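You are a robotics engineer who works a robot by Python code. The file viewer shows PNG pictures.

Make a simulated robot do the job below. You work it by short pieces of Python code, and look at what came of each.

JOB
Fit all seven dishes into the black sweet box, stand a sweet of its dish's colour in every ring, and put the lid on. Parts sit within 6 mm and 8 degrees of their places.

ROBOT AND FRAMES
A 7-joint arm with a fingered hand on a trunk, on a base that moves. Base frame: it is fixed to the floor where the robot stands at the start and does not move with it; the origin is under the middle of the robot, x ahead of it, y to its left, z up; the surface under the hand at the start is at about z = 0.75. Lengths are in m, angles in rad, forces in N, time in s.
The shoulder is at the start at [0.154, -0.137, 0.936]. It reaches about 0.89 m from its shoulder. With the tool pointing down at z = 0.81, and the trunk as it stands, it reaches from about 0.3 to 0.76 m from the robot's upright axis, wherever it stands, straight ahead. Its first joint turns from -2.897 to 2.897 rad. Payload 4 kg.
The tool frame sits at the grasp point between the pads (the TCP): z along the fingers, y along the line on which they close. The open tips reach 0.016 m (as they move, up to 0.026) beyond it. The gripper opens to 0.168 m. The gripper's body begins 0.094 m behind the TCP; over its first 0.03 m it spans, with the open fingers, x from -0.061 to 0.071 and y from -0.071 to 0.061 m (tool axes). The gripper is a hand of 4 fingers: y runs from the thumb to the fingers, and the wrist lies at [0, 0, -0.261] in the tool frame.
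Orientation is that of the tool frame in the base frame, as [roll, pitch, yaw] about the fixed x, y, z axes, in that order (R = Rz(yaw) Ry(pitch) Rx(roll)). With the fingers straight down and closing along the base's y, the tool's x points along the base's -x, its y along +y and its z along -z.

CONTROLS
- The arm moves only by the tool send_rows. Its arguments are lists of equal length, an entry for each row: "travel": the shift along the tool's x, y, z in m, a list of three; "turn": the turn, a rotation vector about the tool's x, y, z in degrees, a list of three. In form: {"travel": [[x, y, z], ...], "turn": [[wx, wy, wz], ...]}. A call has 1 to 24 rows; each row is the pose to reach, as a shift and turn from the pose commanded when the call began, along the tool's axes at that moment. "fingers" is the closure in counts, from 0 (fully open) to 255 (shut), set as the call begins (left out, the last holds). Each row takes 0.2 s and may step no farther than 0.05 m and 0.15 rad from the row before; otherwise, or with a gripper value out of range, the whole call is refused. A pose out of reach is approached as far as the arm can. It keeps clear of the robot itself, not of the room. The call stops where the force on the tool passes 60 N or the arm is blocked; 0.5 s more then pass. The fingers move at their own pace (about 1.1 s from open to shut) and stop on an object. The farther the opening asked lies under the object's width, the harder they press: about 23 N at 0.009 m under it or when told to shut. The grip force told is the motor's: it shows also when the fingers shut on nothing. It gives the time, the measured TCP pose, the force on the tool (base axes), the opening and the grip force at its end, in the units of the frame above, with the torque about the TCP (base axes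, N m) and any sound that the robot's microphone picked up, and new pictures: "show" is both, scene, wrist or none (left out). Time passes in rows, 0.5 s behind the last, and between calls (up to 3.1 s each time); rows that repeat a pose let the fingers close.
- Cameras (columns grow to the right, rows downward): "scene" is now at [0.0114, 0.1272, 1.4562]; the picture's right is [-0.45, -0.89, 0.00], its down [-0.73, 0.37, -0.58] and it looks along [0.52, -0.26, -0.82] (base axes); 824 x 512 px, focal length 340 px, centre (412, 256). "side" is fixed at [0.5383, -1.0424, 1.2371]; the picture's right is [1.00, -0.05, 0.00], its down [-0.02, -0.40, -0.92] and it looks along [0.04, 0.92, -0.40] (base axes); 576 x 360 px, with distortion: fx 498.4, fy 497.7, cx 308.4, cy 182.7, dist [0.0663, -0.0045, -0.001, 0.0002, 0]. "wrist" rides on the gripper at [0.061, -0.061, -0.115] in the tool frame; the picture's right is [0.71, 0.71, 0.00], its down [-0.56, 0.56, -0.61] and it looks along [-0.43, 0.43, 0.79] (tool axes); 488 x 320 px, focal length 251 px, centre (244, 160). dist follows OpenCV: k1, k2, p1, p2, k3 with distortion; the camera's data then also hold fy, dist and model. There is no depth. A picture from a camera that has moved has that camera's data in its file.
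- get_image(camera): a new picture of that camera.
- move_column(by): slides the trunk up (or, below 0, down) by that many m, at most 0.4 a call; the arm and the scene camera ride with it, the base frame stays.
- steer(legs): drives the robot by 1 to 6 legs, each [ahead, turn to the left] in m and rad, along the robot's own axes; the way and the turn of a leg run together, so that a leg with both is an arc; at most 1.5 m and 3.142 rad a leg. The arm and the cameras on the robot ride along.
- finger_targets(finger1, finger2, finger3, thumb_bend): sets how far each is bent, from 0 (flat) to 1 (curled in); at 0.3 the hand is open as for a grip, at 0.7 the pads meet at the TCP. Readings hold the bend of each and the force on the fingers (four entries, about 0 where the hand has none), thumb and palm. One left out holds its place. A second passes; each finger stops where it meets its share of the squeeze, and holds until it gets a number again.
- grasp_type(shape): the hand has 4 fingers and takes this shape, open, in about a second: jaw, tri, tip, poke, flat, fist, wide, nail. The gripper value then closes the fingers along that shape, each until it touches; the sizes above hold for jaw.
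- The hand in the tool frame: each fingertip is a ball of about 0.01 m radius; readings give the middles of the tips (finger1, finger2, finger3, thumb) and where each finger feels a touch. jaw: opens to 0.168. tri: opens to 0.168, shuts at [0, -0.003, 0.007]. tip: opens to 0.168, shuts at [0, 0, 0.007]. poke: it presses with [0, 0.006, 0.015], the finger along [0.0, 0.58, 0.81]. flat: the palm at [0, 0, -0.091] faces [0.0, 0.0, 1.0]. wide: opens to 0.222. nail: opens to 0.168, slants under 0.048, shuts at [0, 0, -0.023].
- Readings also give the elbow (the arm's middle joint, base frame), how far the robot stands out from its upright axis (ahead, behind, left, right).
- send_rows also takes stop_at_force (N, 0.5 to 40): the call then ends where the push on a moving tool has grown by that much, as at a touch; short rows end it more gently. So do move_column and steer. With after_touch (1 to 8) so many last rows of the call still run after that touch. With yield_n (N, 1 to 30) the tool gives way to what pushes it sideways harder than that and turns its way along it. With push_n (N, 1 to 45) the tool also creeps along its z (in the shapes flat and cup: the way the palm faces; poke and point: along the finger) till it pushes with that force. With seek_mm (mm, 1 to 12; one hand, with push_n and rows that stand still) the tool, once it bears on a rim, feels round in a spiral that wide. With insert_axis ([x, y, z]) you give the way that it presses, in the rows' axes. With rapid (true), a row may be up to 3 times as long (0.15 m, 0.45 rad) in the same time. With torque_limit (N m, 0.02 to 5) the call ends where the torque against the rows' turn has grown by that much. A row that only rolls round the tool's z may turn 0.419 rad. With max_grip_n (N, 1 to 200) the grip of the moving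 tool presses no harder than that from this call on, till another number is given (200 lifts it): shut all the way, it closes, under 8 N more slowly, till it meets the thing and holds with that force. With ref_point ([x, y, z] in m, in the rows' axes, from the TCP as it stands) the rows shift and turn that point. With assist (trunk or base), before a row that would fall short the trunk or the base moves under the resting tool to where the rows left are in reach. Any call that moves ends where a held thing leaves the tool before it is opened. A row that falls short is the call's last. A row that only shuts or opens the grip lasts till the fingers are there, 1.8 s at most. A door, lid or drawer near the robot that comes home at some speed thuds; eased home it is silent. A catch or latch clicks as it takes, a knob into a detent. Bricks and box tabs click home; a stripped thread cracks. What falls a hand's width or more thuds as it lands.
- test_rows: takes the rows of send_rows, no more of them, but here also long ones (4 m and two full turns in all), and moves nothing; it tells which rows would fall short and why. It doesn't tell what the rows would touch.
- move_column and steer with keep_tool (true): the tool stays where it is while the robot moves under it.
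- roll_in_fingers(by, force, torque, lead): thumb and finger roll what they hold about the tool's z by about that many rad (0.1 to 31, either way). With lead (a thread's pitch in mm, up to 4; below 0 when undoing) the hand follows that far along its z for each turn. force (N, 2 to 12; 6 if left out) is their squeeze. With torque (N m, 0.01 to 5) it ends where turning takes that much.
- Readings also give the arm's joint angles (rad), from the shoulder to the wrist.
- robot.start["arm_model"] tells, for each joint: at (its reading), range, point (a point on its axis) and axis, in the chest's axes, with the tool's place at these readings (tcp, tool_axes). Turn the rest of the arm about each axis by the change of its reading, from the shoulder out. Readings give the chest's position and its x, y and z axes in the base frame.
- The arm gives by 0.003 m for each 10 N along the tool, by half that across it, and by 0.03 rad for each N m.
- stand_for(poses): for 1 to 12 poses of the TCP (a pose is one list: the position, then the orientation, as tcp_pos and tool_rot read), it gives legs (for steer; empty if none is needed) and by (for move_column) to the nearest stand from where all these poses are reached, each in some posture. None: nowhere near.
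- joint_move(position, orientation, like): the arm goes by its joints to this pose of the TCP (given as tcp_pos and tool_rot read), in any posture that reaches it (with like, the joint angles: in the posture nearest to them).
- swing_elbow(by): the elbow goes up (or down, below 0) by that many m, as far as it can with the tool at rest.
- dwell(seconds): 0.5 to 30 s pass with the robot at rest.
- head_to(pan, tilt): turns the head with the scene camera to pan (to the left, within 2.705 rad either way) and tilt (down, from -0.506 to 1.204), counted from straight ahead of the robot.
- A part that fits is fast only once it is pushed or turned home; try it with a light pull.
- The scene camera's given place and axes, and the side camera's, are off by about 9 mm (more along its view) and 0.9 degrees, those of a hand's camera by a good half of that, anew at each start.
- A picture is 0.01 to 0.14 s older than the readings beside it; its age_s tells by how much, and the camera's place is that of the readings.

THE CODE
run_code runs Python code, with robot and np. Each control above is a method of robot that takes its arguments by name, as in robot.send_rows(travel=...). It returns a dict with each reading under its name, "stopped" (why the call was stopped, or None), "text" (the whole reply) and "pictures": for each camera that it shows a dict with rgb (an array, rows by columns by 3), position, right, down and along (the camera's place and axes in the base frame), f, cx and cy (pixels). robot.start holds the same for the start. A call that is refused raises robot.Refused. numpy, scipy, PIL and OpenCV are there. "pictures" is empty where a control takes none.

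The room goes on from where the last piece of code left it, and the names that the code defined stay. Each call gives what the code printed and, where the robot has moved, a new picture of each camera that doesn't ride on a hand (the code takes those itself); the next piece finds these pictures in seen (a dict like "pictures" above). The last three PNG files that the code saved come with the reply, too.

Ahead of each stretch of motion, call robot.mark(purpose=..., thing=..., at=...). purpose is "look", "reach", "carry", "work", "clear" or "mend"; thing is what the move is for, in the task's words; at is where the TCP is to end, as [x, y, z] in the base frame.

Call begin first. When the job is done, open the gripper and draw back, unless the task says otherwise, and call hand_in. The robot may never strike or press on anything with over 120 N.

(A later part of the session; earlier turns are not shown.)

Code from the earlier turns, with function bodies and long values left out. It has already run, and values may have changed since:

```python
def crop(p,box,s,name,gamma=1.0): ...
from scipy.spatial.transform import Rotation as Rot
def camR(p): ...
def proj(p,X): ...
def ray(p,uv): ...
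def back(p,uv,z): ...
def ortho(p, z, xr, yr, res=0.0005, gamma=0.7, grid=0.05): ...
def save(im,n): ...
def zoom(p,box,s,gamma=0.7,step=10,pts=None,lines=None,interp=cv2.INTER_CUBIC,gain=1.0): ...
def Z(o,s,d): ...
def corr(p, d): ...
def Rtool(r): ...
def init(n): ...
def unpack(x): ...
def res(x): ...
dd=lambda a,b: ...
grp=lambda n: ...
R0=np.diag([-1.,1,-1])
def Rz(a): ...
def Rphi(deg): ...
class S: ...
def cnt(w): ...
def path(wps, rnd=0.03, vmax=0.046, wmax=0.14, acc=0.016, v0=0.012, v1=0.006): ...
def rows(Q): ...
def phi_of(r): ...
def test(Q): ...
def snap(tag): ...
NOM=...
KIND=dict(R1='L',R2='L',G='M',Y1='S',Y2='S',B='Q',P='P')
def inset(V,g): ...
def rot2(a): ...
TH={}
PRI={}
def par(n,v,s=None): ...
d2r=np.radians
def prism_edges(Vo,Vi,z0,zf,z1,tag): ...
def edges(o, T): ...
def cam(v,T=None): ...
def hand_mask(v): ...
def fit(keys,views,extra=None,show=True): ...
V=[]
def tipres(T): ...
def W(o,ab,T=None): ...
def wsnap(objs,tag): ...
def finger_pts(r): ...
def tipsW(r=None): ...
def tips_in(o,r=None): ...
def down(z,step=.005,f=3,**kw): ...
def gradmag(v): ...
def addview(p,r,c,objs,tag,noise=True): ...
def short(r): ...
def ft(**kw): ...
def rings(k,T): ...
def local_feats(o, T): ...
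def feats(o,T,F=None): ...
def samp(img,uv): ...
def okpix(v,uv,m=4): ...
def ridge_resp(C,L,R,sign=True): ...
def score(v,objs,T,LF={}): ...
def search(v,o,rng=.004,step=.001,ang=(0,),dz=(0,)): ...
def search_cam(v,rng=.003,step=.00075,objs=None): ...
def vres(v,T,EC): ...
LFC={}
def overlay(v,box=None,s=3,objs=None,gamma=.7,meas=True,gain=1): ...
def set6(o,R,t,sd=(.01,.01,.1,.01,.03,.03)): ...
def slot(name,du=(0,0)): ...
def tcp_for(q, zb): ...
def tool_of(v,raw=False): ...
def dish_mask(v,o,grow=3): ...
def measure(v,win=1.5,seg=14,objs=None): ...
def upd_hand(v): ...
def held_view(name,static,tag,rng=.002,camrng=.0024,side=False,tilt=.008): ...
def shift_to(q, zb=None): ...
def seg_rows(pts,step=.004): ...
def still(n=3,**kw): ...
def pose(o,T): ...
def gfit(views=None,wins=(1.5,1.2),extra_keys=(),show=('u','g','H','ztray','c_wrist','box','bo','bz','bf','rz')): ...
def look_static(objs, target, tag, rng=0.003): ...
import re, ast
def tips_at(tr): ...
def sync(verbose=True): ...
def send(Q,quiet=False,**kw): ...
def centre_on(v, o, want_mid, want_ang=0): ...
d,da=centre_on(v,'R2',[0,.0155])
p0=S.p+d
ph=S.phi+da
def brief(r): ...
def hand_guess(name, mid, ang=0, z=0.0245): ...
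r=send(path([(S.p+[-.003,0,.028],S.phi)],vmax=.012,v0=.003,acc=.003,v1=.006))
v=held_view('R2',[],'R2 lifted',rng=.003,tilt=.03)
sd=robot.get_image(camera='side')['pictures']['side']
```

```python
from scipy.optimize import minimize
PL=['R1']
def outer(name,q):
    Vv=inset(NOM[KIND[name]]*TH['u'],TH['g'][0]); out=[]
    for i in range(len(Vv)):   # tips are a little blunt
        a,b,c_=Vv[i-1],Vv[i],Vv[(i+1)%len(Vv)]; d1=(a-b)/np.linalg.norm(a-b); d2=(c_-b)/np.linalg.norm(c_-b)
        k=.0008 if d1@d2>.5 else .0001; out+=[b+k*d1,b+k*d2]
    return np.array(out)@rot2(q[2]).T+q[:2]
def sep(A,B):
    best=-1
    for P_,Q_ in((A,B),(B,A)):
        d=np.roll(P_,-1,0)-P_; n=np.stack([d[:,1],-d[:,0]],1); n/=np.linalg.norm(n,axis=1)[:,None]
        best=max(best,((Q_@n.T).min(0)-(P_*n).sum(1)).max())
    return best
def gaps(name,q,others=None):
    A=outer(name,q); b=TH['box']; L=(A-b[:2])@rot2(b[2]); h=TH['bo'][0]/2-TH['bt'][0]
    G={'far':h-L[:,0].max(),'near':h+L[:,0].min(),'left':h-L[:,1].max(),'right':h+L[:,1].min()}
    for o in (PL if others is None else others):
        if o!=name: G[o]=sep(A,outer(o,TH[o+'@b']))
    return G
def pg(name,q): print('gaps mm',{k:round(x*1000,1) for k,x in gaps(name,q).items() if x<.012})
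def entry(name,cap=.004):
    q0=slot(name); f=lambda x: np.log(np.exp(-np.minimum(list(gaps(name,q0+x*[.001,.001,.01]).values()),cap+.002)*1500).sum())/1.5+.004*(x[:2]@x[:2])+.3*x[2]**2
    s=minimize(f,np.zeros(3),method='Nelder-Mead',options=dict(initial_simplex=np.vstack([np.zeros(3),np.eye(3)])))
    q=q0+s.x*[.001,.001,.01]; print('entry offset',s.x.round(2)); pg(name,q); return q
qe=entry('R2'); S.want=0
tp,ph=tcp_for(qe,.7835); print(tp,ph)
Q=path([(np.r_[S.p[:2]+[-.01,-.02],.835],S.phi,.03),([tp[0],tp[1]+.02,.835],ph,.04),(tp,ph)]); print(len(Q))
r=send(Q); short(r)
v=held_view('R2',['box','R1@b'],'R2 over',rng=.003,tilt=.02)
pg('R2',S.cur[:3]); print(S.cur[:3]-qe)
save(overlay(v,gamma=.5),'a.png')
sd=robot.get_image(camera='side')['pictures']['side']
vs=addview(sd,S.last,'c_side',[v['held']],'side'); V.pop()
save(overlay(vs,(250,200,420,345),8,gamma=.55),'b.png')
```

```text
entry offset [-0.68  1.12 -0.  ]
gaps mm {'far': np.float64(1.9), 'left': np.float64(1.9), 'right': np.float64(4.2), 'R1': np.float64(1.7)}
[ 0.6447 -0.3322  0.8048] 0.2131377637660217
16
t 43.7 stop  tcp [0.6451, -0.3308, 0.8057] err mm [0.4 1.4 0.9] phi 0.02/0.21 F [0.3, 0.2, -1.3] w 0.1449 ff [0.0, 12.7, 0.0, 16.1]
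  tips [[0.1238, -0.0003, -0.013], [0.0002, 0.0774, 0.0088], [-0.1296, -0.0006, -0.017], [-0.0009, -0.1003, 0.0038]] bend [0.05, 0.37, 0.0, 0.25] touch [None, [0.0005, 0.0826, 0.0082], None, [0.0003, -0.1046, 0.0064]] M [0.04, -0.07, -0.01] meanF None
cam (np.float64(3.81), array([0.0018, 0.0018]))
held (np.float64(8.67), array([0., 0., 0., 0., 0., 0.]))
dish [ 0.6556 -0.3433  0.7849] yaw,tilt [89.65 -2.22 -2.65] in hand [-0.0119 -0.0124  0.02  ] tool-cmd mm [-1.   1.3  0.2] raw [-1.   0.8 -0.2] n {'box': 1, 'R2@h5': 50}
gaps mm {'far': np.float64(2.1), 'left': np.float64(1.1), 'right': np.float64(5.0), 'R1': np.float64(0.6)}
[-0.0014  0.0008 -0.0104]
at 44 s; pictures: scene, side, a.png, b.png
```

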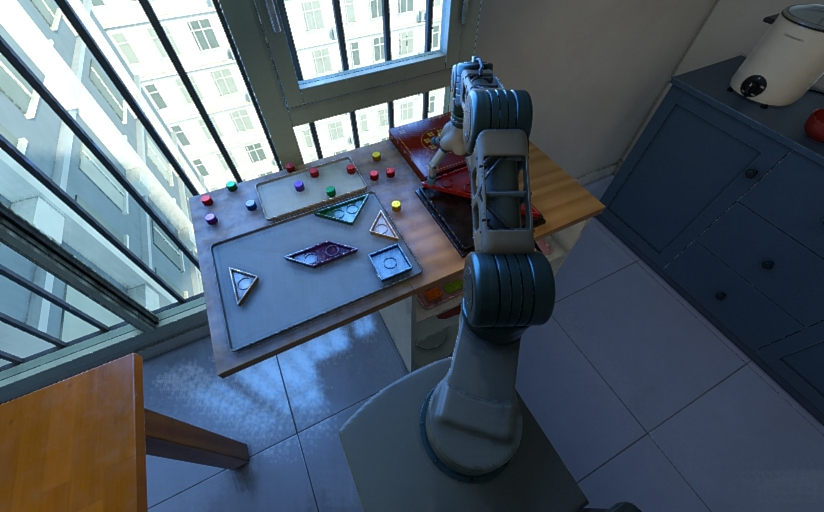

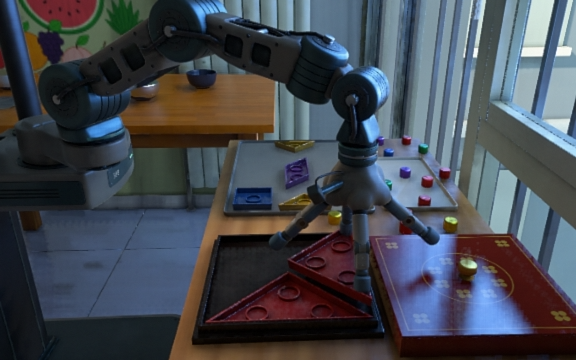

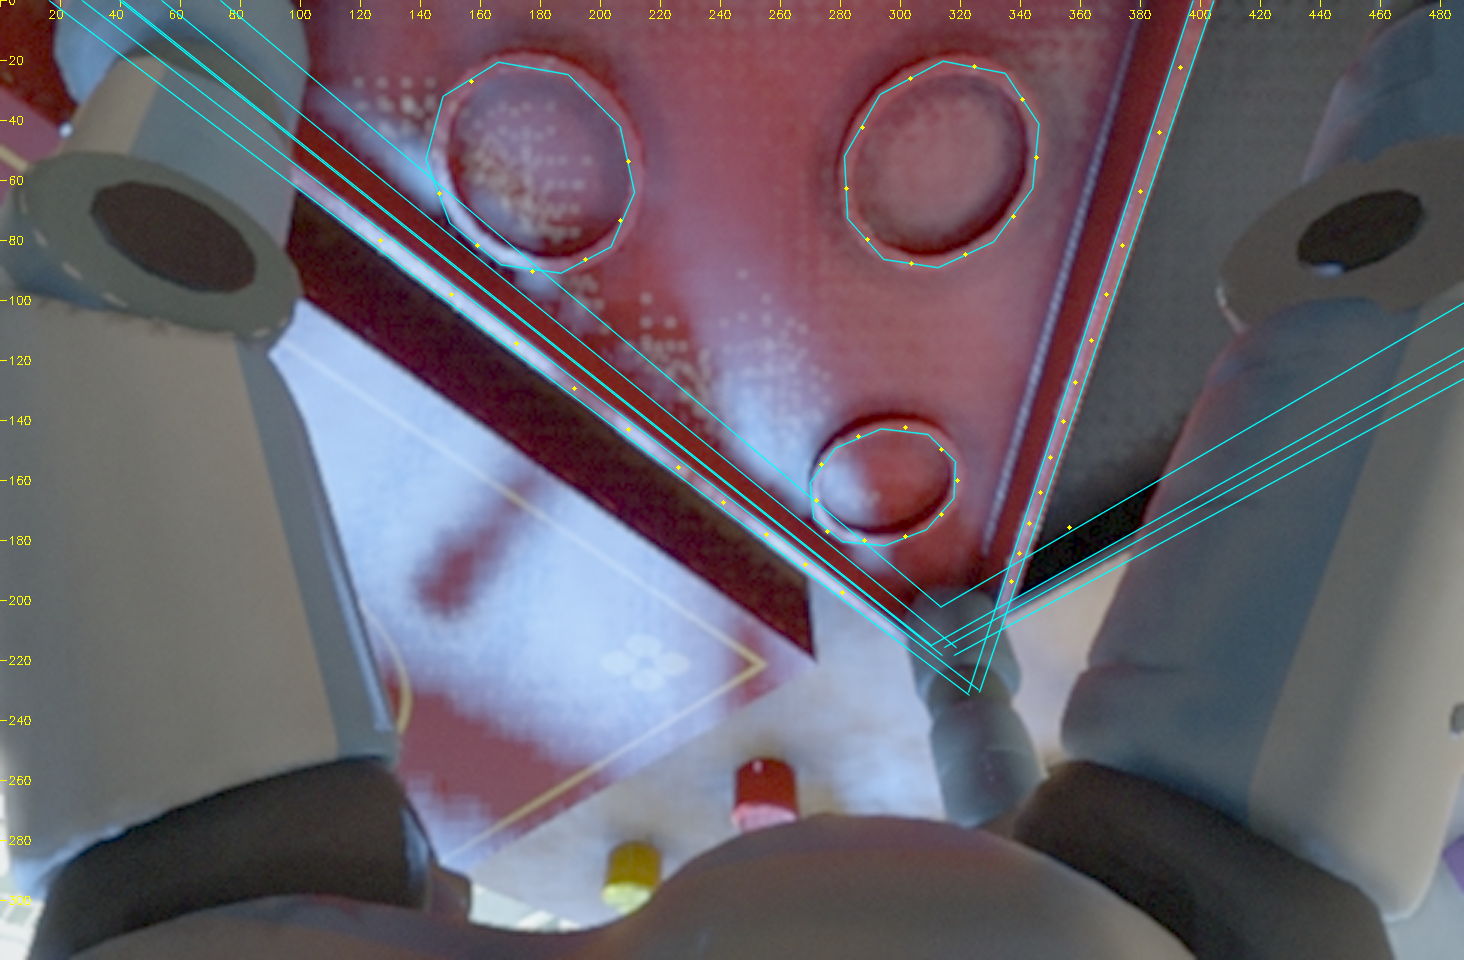

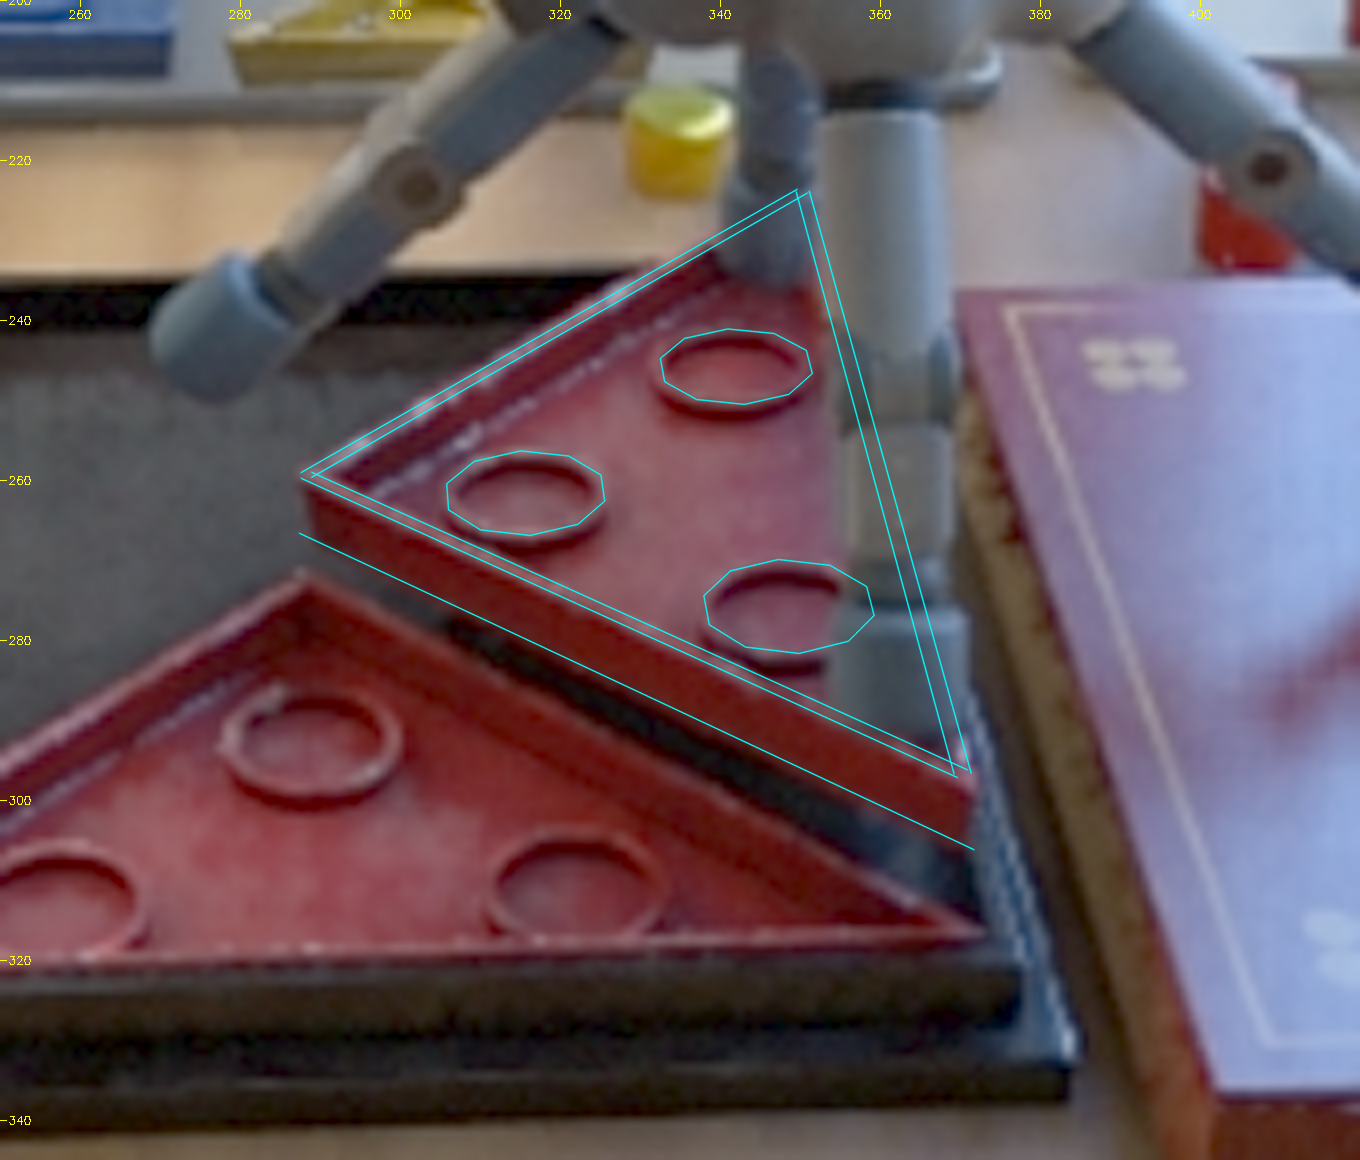

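```python
def joint_side(v,wins=(2.5,1.5,1.2),statics=()):
    o=v['held']; sd=robot.get_image(camera='side')['pictures']['side']
    vs=addview(sd,S.last,'c_side',[o]+list(statics),'side '+v['tag']); V.pop(); vs['held']=o
    for wn in wins:
        measure(v,wn); measure(vs,wn); fit([v['n'],o],[v,vs],show=False)
    upd_hand(v)
    print('joint dish',TH[o][[0,1,3]],'yaw,tilt',np.degrees(TH[o][[2,4,5]]).round(2),'in hand',S.ht,'tool-cmd mm',((tool_of(v)[1]-S.p)*1000).round(1),'n',{k:len(a[0]) for k,a in v['A'].items()},len(vs['M']))
    return vs
v['objs'].append('lid'); v['skip']=(2,3); TH[v['n']]=np.zeros(6)
o=v['held']; PRI[o]=(np.r_[TH[o][:4],d2r(-1.6),d2r(-1)],np.array([.01,.01,.1,.004,.01,.02]))
vs=joint_side(v); pg('R2',S.cur[:3]); print(S.cur[:3]-qe)
save(overlay(v,gamma=.5),'a.png'); save(overlay(vs,(250,200,420,345),8,gamma=.55,objs=[o,'R1@b','box']),'b.png')
```

```text
joint dish [ 0.6556 -0.3431  0.7849] yaw,tilt [89.74 -1.98 -2.59] in hand [-0.0119 -0.0124  0.0201] tool-cmd mm [-1.1  1.6  0.2] n {'lid': 15, 'R2@h5': 51} 15
gaps mm {'far': np.float64(2.3), 'left': np.float64(0.9), 'right': np.float64(5.2), 'R1': np.float64(0.9)}
[-0.0014  0.001  -0.0089]
at 44 s; pictures: a.png, b.png
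```

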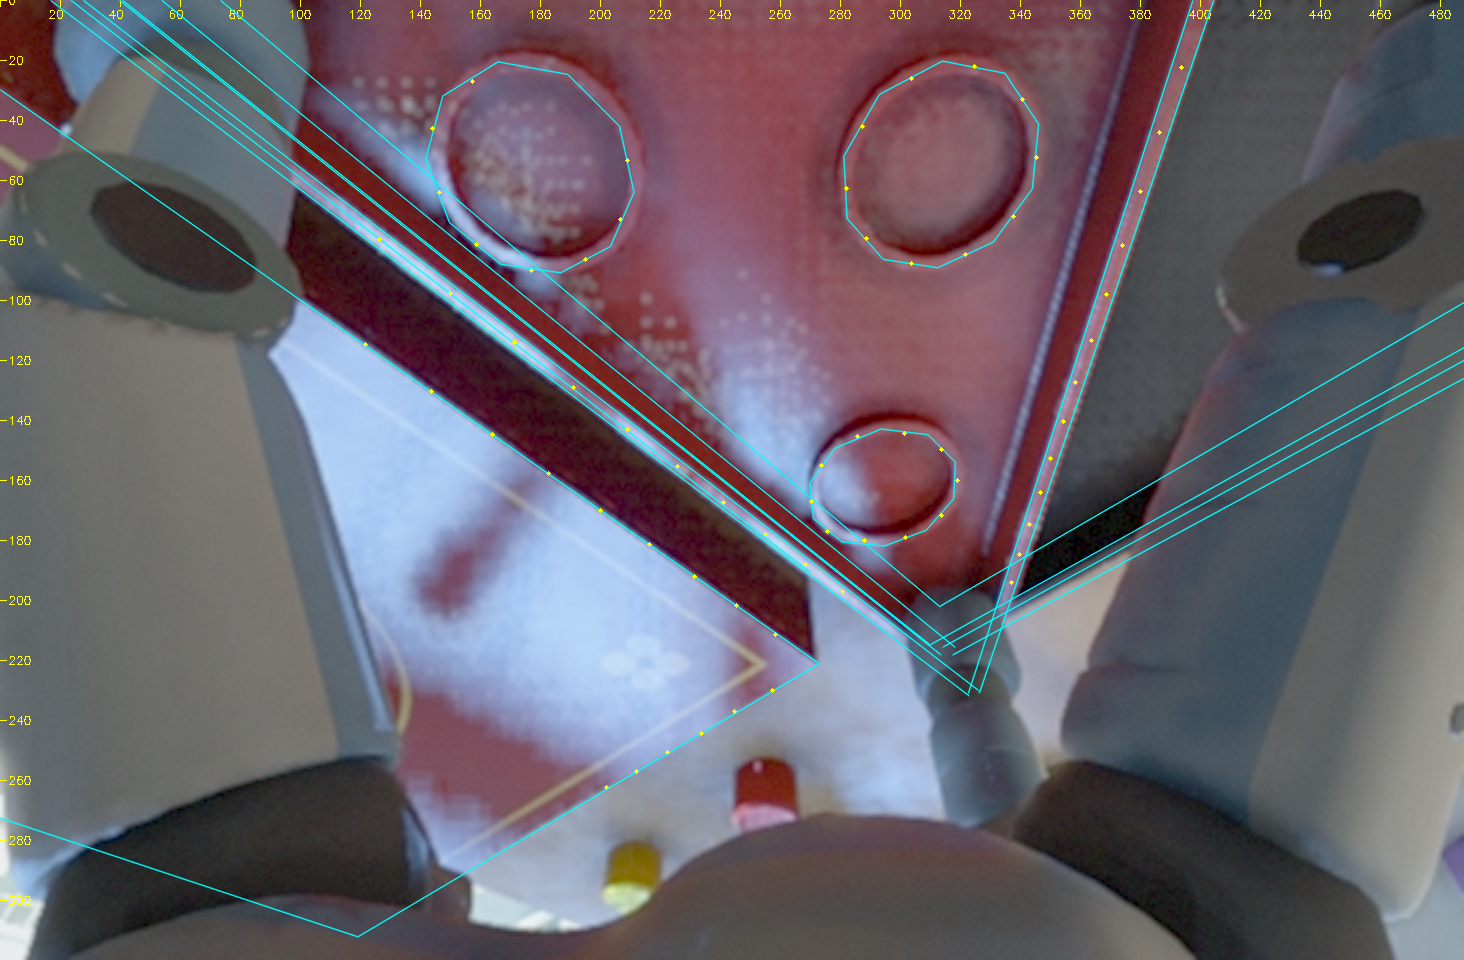

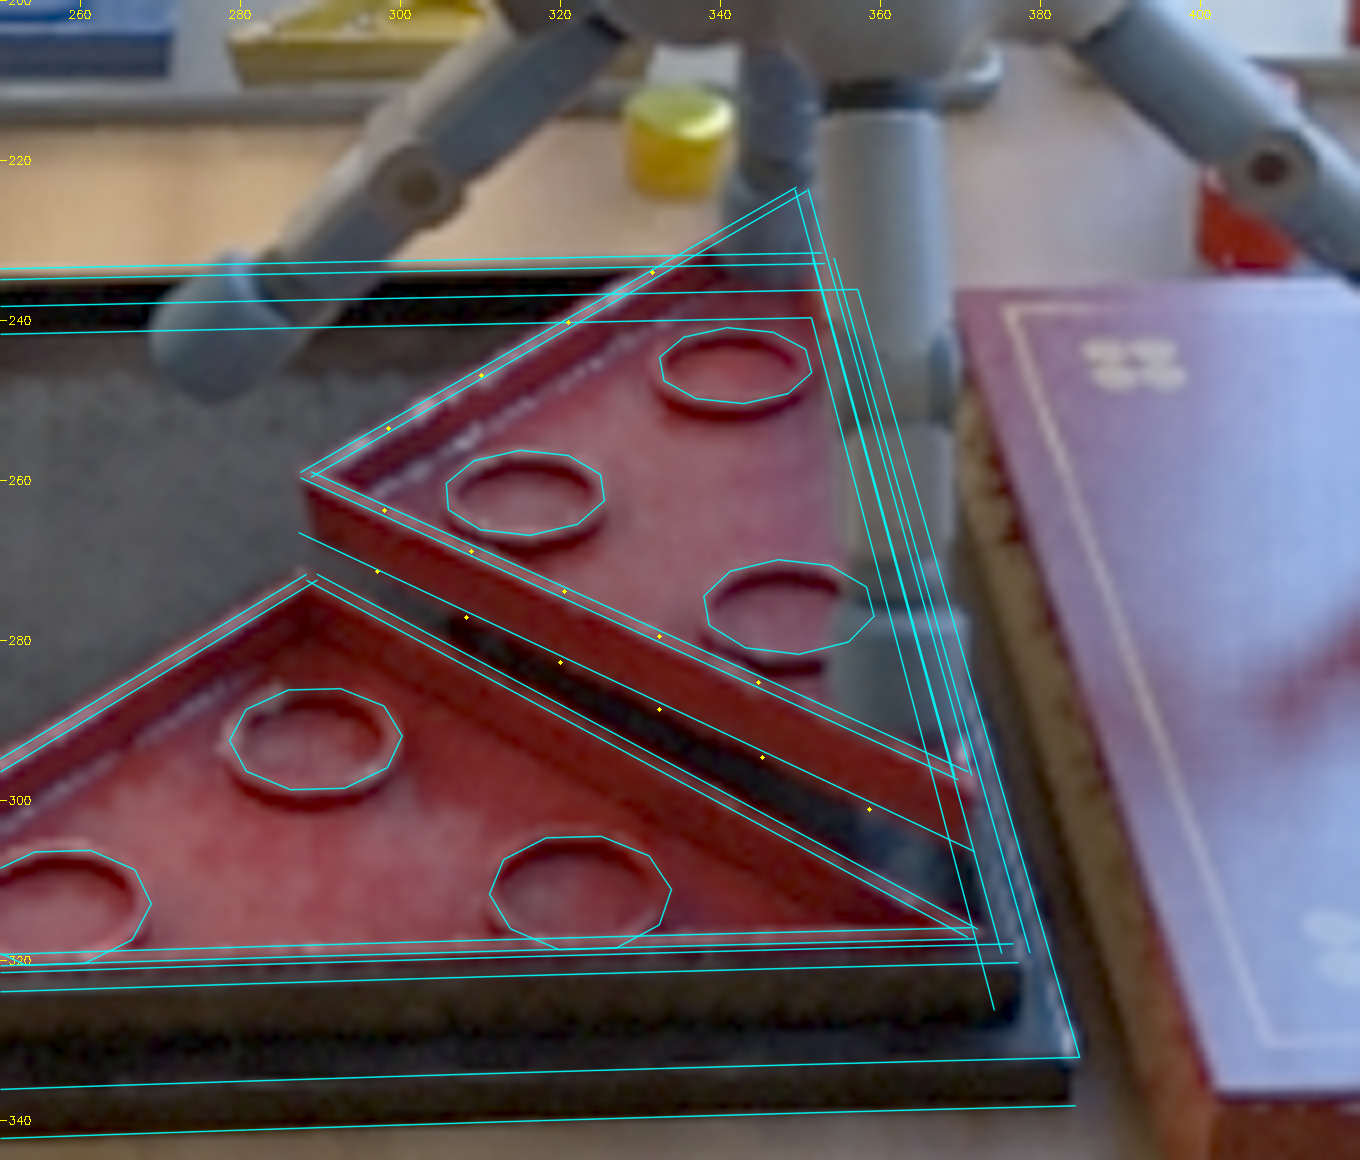

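```python
S.tilt=np.zeros(2)
def Rfull(phi_rad,tilt): return Rot.from_rotvec(np.r_[tilt,0]).as_matrix()@Rz(phi_rad)@R0
def pad(Q):
    Q=np.array(Q,float)
    if Q.shape[1]==4:   # no tilt given: any tilt runs out over the rows
        Q=np.c_[Q,np.outer(np.linspace(1,0,len(Q)+1)[1:],S.tilt)]
    return Q
def rows(Q):
    Q=pad(Q)
    return [(S.R.T@(q[:3]-S.p)).tolist() for q in Q],[np.degrees(Rot.from_matrix(S.R.T@Rfull(q[3],q[4:6])).as_rotvec()).tolist() for q in Q]
def sync(verbose=True):
    ax=[]
    for e in np.eye(3)[:2]:
        a=tips_at((e*1.5).tolist()); b=tips_at((-e*1.5).tolist()); ax.append((a-b).mean(0)/3)
    M=np.array([ax[0],ax[1],np.cross(ax[0],ax[1])]).T; u_,s_,vt=np.linalg.svd(M); M=u_@vt
    p=(tips_at([0,0,0])-np.array(S.last['fingertips'])@M.T).mean(0)
    zz=-M[:,2]; axv=np.cross([0,0,1],zz); s=np.linalg.norm(axv); tl=axv[:2]*(np.arcsin(s)/s if s>1e-9 else 1)
    N=Rot.from_rotvec(np.r_[-tl,0]).as_matrix()@M@R0.T; a=np.degrees(np.arctan2(N[1,0],N[0,0])); a+=360*round((S.phi-a)/360)
    if verbose: print('sync dp mm',((p-S.p)*1000).round(1),'dphi',round(a-S.phi,2),'tilt',np.degrees(tl).round(2))
    S.p=p; S.phi=float(a); S.R=M; S.tilt=tl
def send(Q,quiet=False,**kw):
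    Q=pad(Q); r=None
    for i in range(0,len(Q),24):
        q=Q[i:i+24]; tr,tu=rows(q)
        r=robot.send_rows(travel=tr,turn=tu,**kw); S.last=r
        S.p=q[-1,:3].copy(); S.phi=float(np.degrees(q[-1,3])); S.tilt=q[-1,4:6].copy(); S.R=Rfull(q[-1,3],S.tilt)
        if r['stopped'] or 'push_n' in kw: sync(False); break
    S.log.append((S.p.copy(),S.phi,{k:v for k,v in r.items() if k!='pictures'}))
    if not quiet: brief(r)
    return r
def here(): return np.r_[S.p,d2r(S.phi),S.tilt]
def still(n=2,**kw): return send([here()]*n,**kw)
def lin(poses,step=.004):
    Q=[]; a=here()
    for b in poses:
        n=max(1,int(np.ceil(np.linalg.norm((b-a)[:3])/step))); Q+=[a+(b-a)*k/n for k in range(1,n+1)]; a=b
    return np.array(Q)
def cmd_for(q,zb,level=(1,1)):
    # commanded pose (6) that brings the measured dish pose S.cur to planar pose q, bottom at zb, levelled
    dphi=(q[2]-S.cur[2]+np.pi)%(2*np.pi)-np.pi; dt=-S.cur[4:6]*level
    dR=Rot.from_rotvec(np.r_[dt,0]).as_matrix()@Rz(dphi); lever=S.cur[[0,1,3]]-S.p
    return np.r_[np.r_[q[:2],zb]-dR@lever,d2r(S.phi)+dphi,S.tilt+dt]
def final(name,du,da=0):
    q=slot(name,du)+[0,0,d2r(da)]; pg(name,q); return q
qf=final('R2',(.0006,-.0012))
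a=cmd_for(qe,.779,(1,.5)); b=cmd_for(qe,.766,(1,.5)); c_=cmd_for(qf,.7615,(1,.5)); d_=cmd_for(qf,.755,(1,.5))
print(a-here())
r=send(lin([a,b,c_,d_],.003),stop_at_force=3); short(r)
sd=robot.get_image(camera='side')['pictures']['side']
save(zoom(sd,(250,200,450,345),7,.55),'b.png')
save(zoom(robot.get_image(camera='wrist')['pictures']['wrist'],(0,0,488,320),3,.55,20),'a.png')
```

```text
gaps mm {'far': np.float64(0.6), 'left': np.float64(4.2), 'right': np.float64(1.8), 'R1': np.float64(1.0)}
[ 0.0018 -0.0018 -0.0053  0.0089  0.0345  0.0226]
t 46.3 stop stopped in row 10: the force on the tool changed by as much  tcp [0.6476, -0.3359, 0.784] err mm [ 0.1 -0.2  0.4] phi 0.26/0.73 F [-2.8, -0.4, -1.1] w 0.145 ff [0.0, 13.3, 0.0, 16.5]
  tips [[0.1238, -0.0003, -0.013], [0.0002, 0.0774, 0.0088], [-0.1296, -0.0006, -0.017], [-0.0009, -0.1003, 0.0038]] bend [0.05, 0.37, 0.0, 0.25] touch [None, [0.001, 0.0832, 0.008], None, [0.0003, -0.1049, 0.006]] M [-0.01, -0.03, -0.19] meanF None
at 46 s; pictures: scene, side, b.png, a.png
```

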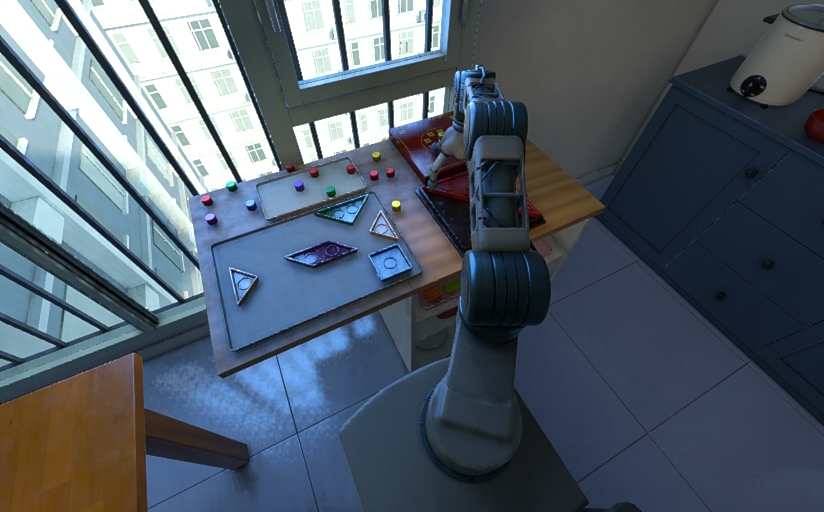

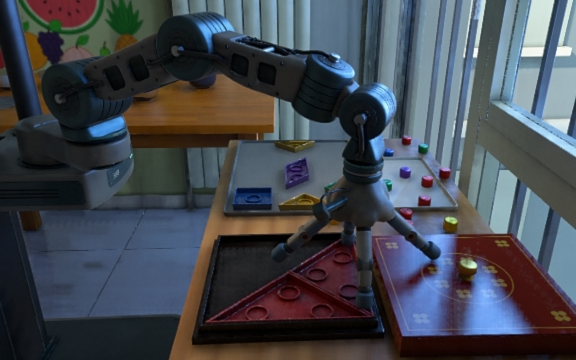

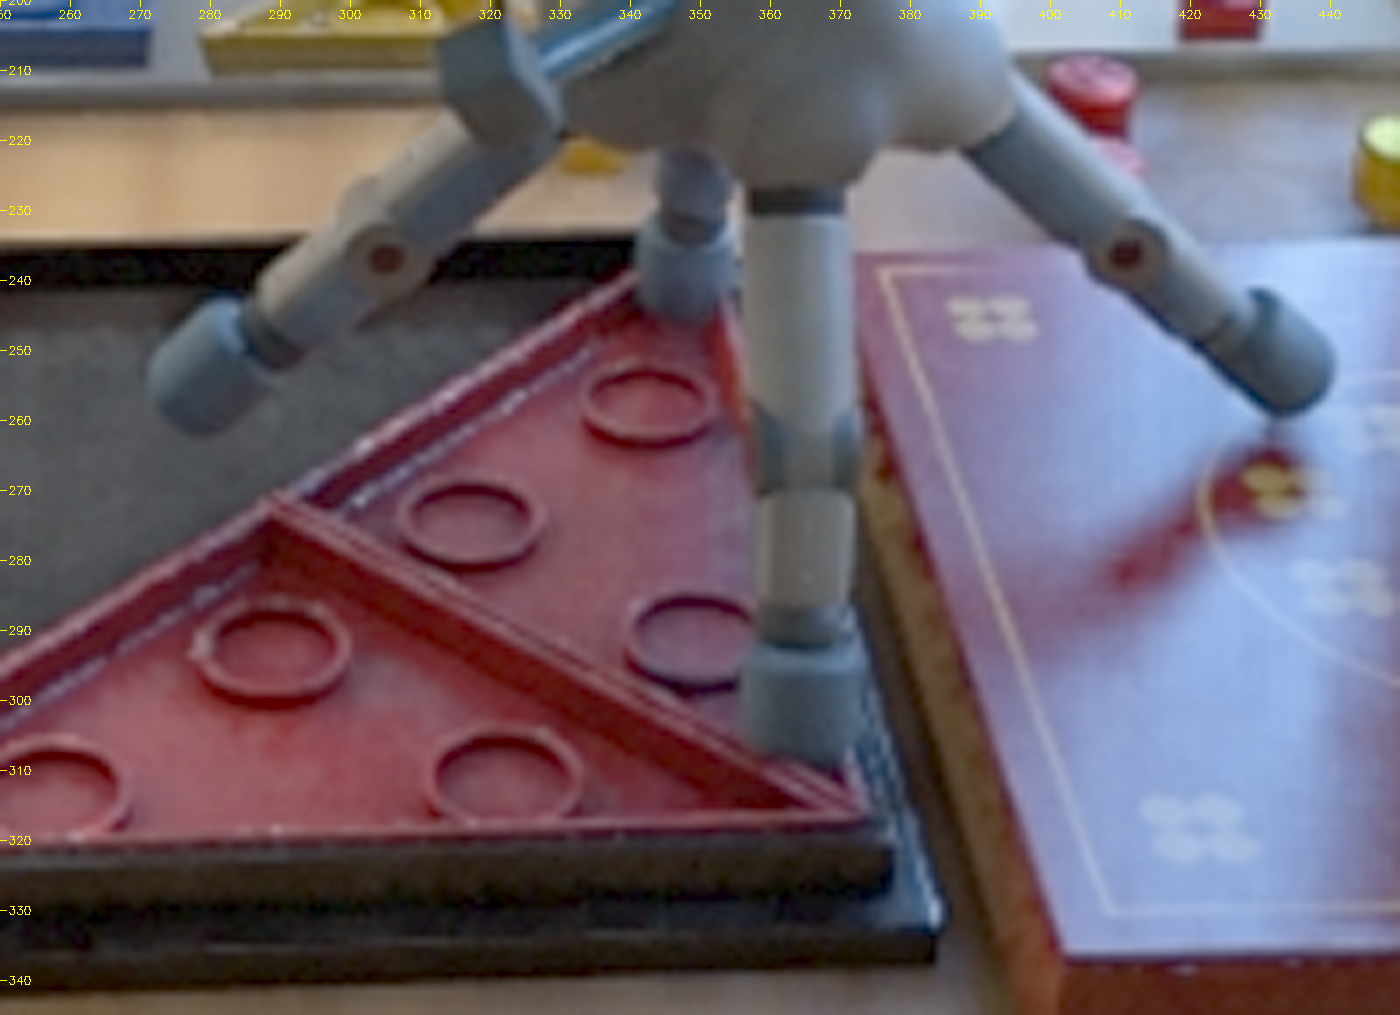

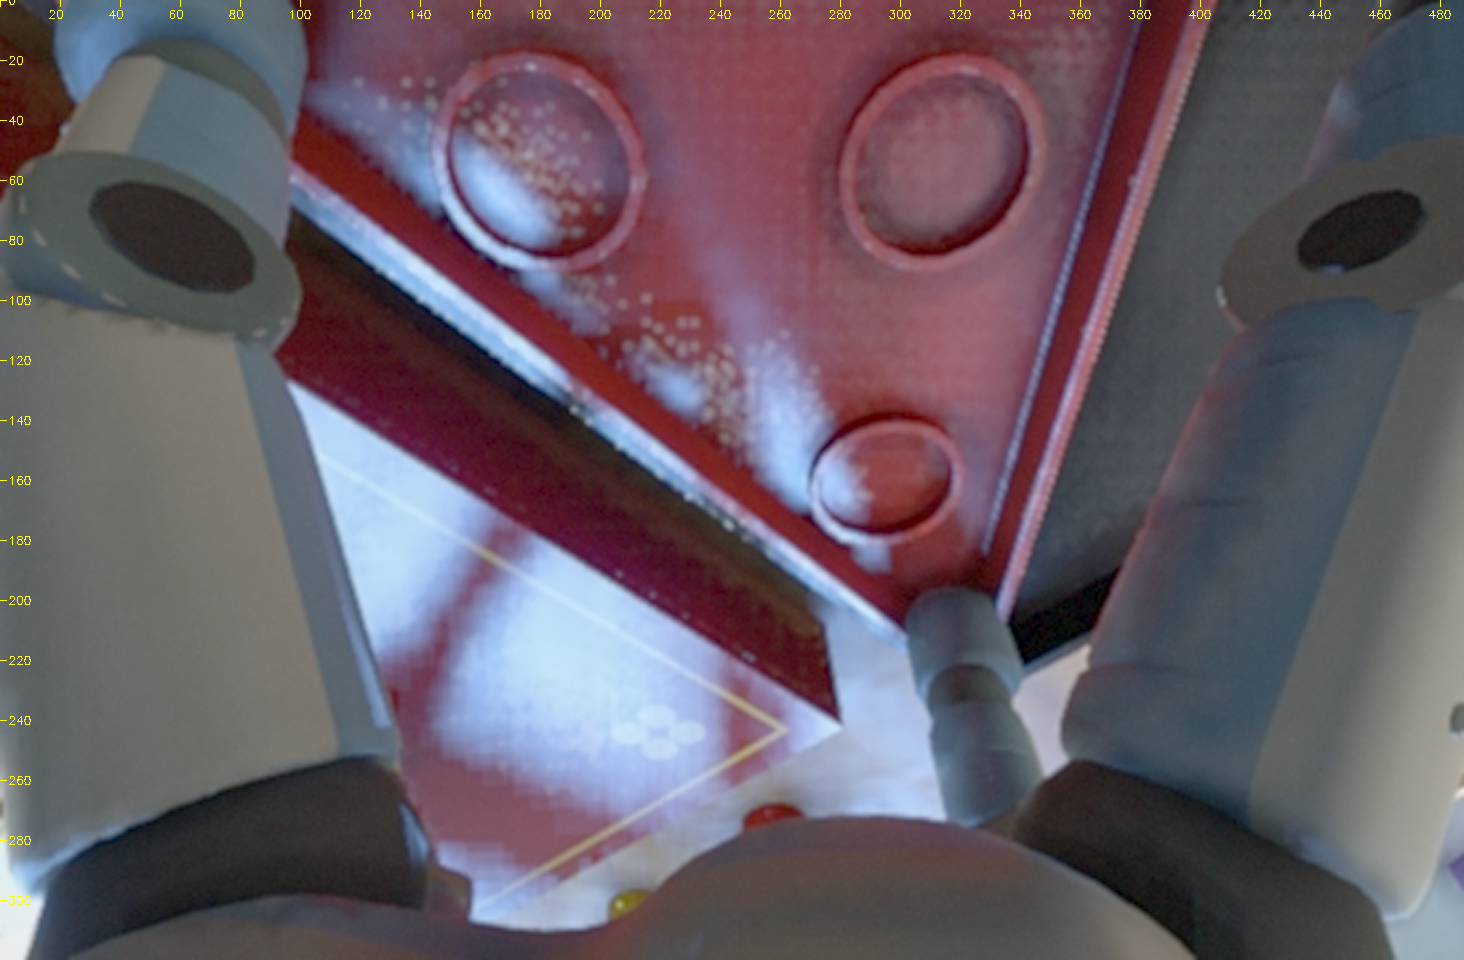

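```python
robot.mark(purpose='clear',thing='far large red dish',at=[S.p[0]-.004,S.p[1]-.011,0.83])
h=here(); e=lambda x,y,z: h+[x,y,z,0,0,0]
r=send([e(-.0015,-.006,0),e(-.0025,-.011,0.0005),e(-.003,-.011,0.001)],fingers=42); short(r)
sd=robot.get_image(camera='side')['pictures']['side']
save(zoom(sd,(185,200,450,350),6,.55),'b.png')
```

```text
t 47.3 stop  tcp [0.6455, -0.3461, 0.7858] err mm [1.  0.6 1.2] phi 0.66/0.73 F [-1.1, 0.9, 2.1] w 0.1324 ff [0.1, 0.0, 1.4, 1.8]
  tips [[0.1211, -0.0001, -0.0099], [0.0006, 0.0649, 0.0092], [-0.1217, 0.0001, -0.011], [-0.0004, -0.0744, 0.0087]] bend [0.08, 0.43, 0.07, 0.37] touch [None, None, [-0.1219, -0.0003, -0.0024], [-0.0068, -0.0772, 0.0136]] M [-0.11, -0.16, -0.09] meanF None
at 47 s; pictures: scene, side, b.png
```

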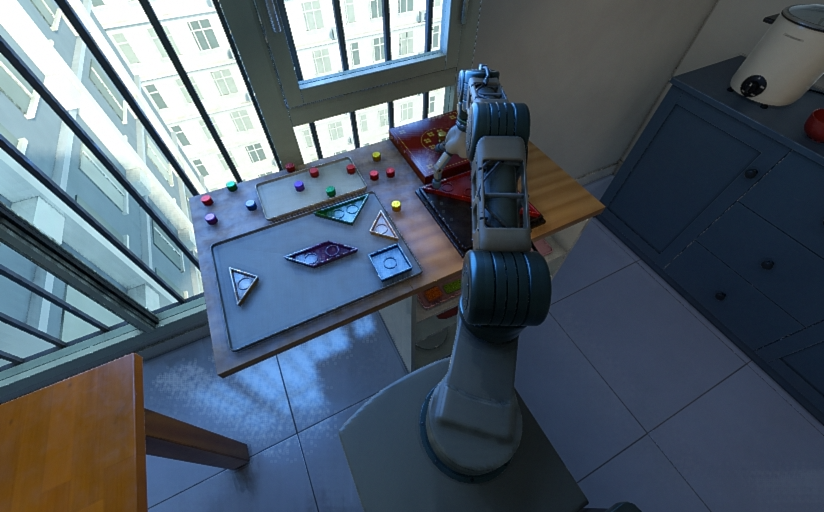

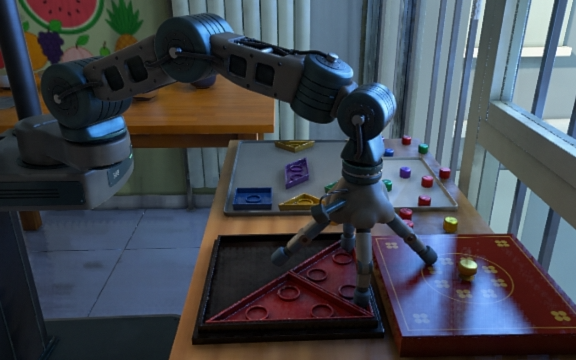

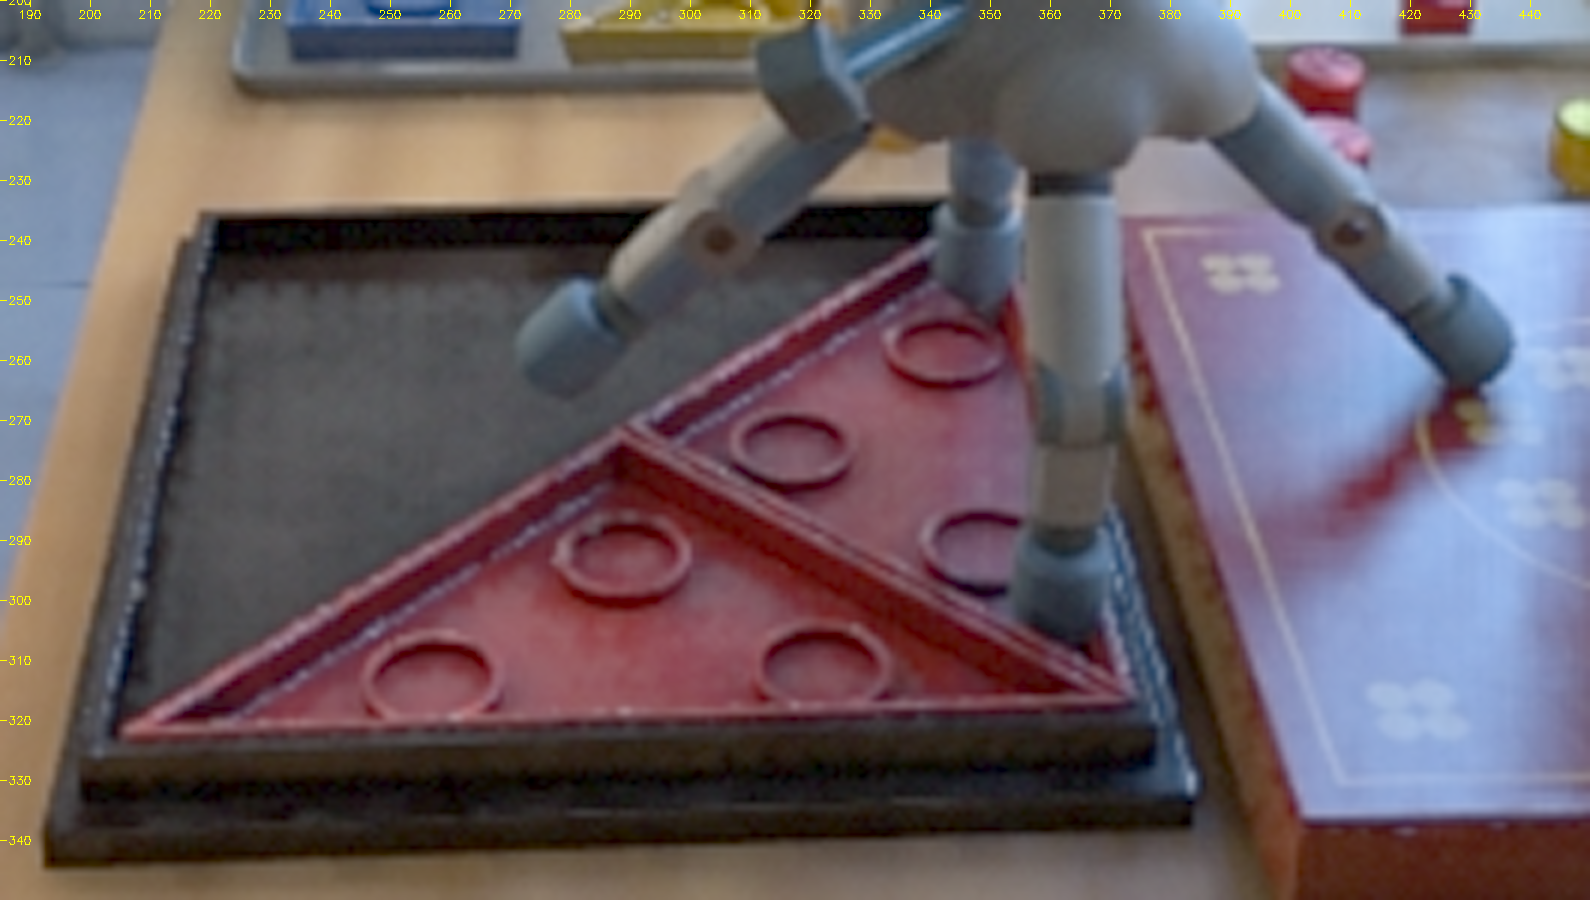

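```python
def look_box(tag,new=None,extra=()):
    objs=['box']+[o+'@b' for o in PL]+list(extra)
    v=wsnap(objs,tag); PRI[v['n']]=(np.zeros(6),np.array([.0009]*3+[.0015]*3)); v['skip']=(3,)
    sd=robot.get_image(camera='side')['pictures']['side']; vs=addview(sd,S.last,'c_side',objs,'side '+tag); vs['skip']=(1,3)
    old={o:TH[o].copy() for o in objs}
    print('cam',search_cam(v,.0018,.0006,objs=[o for o in objs if o!=new]))
    if new: print('new',search(v,new,.003,.00075,ang=(-1,0,1)))
    for o in objs: PRI[o]=(TH[o].copy(),np.array([.0007,.0007,.005])*(4 if o==new else 1))
    for wn in (2,1.2):
        measure(v,wn); measure(vs,wn); fit([v['n']]+objs,[v,vs],show=False)
    for o in objs:
        print(o,TH[o],'moved',((TH[o]-old[o])*[1000,1000,57.3]).round(1),'n',len(v['A'].get(o,[[]])[0]),len(vs['A'].get(o,[[]])[0]),('off slot',((TH[o]-slot(o[:-2]))*[1000,1000,57.3]).round(1)) if '@b' in o else '')
    return v,vs
p0=S.p.copy()
r=send(path([(p0+[-.001,0,.012],S.phi,.005),(p0+[-.015,.025,.055],0)],vmax=.025,v0=.005,acc=.008,v1=.012)); short(r)
par('R2@b',qf); PL.append('R2')
v,vs=look_box('R2 placed','R2@b',['lid'])
save(overlay(v,gamma=.5),'a.png'); save(overlay(vs,(185,220,395,350),7,gamma=.55),'b.png')
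```

```text
t 48.9 stop  tcp [0.6299, -0.3229, 0.8396] err mm [ 0.4 -1.2 -0. ] phi 0.03/0.00 F [0.6, 0.0, -0.2] w 0.1406 ff [0.1, 0.0, 0.0, 0.1]
  tips [[0.1237, 0.0003, -0.0112], [0.0006, 0.0799, 0.0072], [-0.1241, 0.0, -0.0133], [-0.0006, -0.0789, 0.0065]] bend [0.05, 0.36, 0.04, 0.37] touch None M [-0.02, 0.0, 0.04] meanF None
Traceback (most recent call last):
  File "code49", line 7, in look_box
    print('cam',search_cam(v,.0018,.0006,objs=[o for o in objs if o!=new]))
                ~~~~~~~~~~^^^^^^^^^^^^^^^^^^^^^^^^^^^^^^^^^^^^^^^^^^^^^^^^
  File "code24", line 79, in search_cam
    T=dict(TH); q=np.r_[Rc@[dx,dy,0],0,0,0]; T[v['n']]=q; s=score(v,objs or v['objs'],T,LF)
                                                            ~~~~~^^^^^^^^^^^^^^^^^^^^^^^^^^
  File "code24", line 56, in score
    F=feats(o,T,LF[o]); F=F[(F[:,:3]-c['position'])@c['along']>.03]
  File "code24", line 38, in feats
    F[:,0:3]=F[:,0:3]@R.T+t; F[:,3:6]=F[:,3:6]@R.T+t; F[:,6:9]=F[:,6:9]@R.T; return F
             ~^^^^^^^
IndexError: too many indices for array: array is 1-dimensional, but 2 were indexed
at 49 s; pictures: scene, side
```

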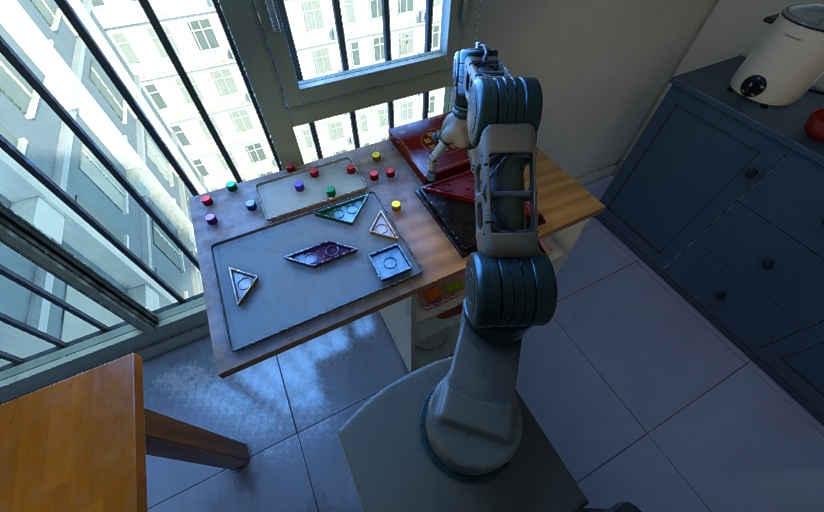

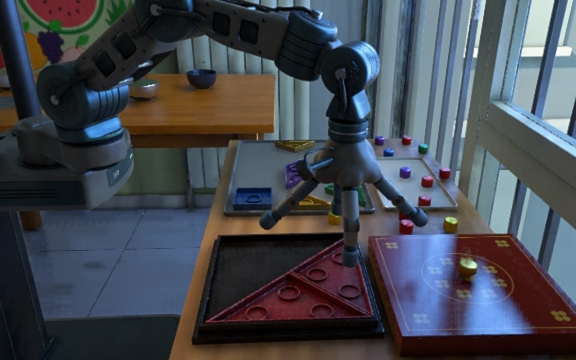

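```python
V.pop(); V.pop()
_score0=score
def score(v,objs,T,LF): return _score0(v,[o for o in objs if not o.startswith('lid')],T,LF)
_lf=local_feats
def local_feats(o,T):
    F=_lf(o,T)
    if o=='lid': F[F[:,10]==2,10]=3   # the lid's foot is often hidden: leave it out
    return F
LFC.clear()
for vv in V:
    if 'lid' in vv['objs']: vv['skip']=tuple(set(vv.get('skip',()))|{3})
v,vs=look_box('R2 placed','R2@b',['lid'])
save(overlay(v,gamma=.5),'a.png'); save(overlay(vs,(185,220,395,350),7,gamma=.55),'b.png')
pg('R2',TH['R2@b']); pg('R1',TH['R1@b'])
```

```text
cam (np.float64(6.52), array([0.0018, 0.0012]))
new (np.float64(8.08), array([0.0015, 0.003 , 0.    ]))
box [ 0.5375 -0.3464  0.0067] moved [ 0.1 -0.7  0.1] n 12 69 
R1@b [ 0.5393 -0.4673  0.003 ] moved [-0.1 -0.  -0. ] n 0 22 ('off slot', array([ 1.1, -0.5, -0.2]))
R2@b [ 0.6585 -0.3454  1.5729] moved [ 0.3  0.9 -0.1] n 45 15 ('off slot', array([ 0.7,  0.2, -0.3]))
lid [ 0.8153 -0.3851  0.0047] moved [ 0.5  0.  -0.1] n 15 37 
gaps mm {'far': np.float64(-0.0), 'left': np.float64(2.9), 'right': np.float64(3.2), 'R1': np.float64(1.9)}
gaps mm {'far': np.float64(2.0), 'near': np.float64(4.1), 'right': np.float64(0.3), 'R2': np.float64(1.9)}
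at 49 s; pictures: a.png, b.png
```

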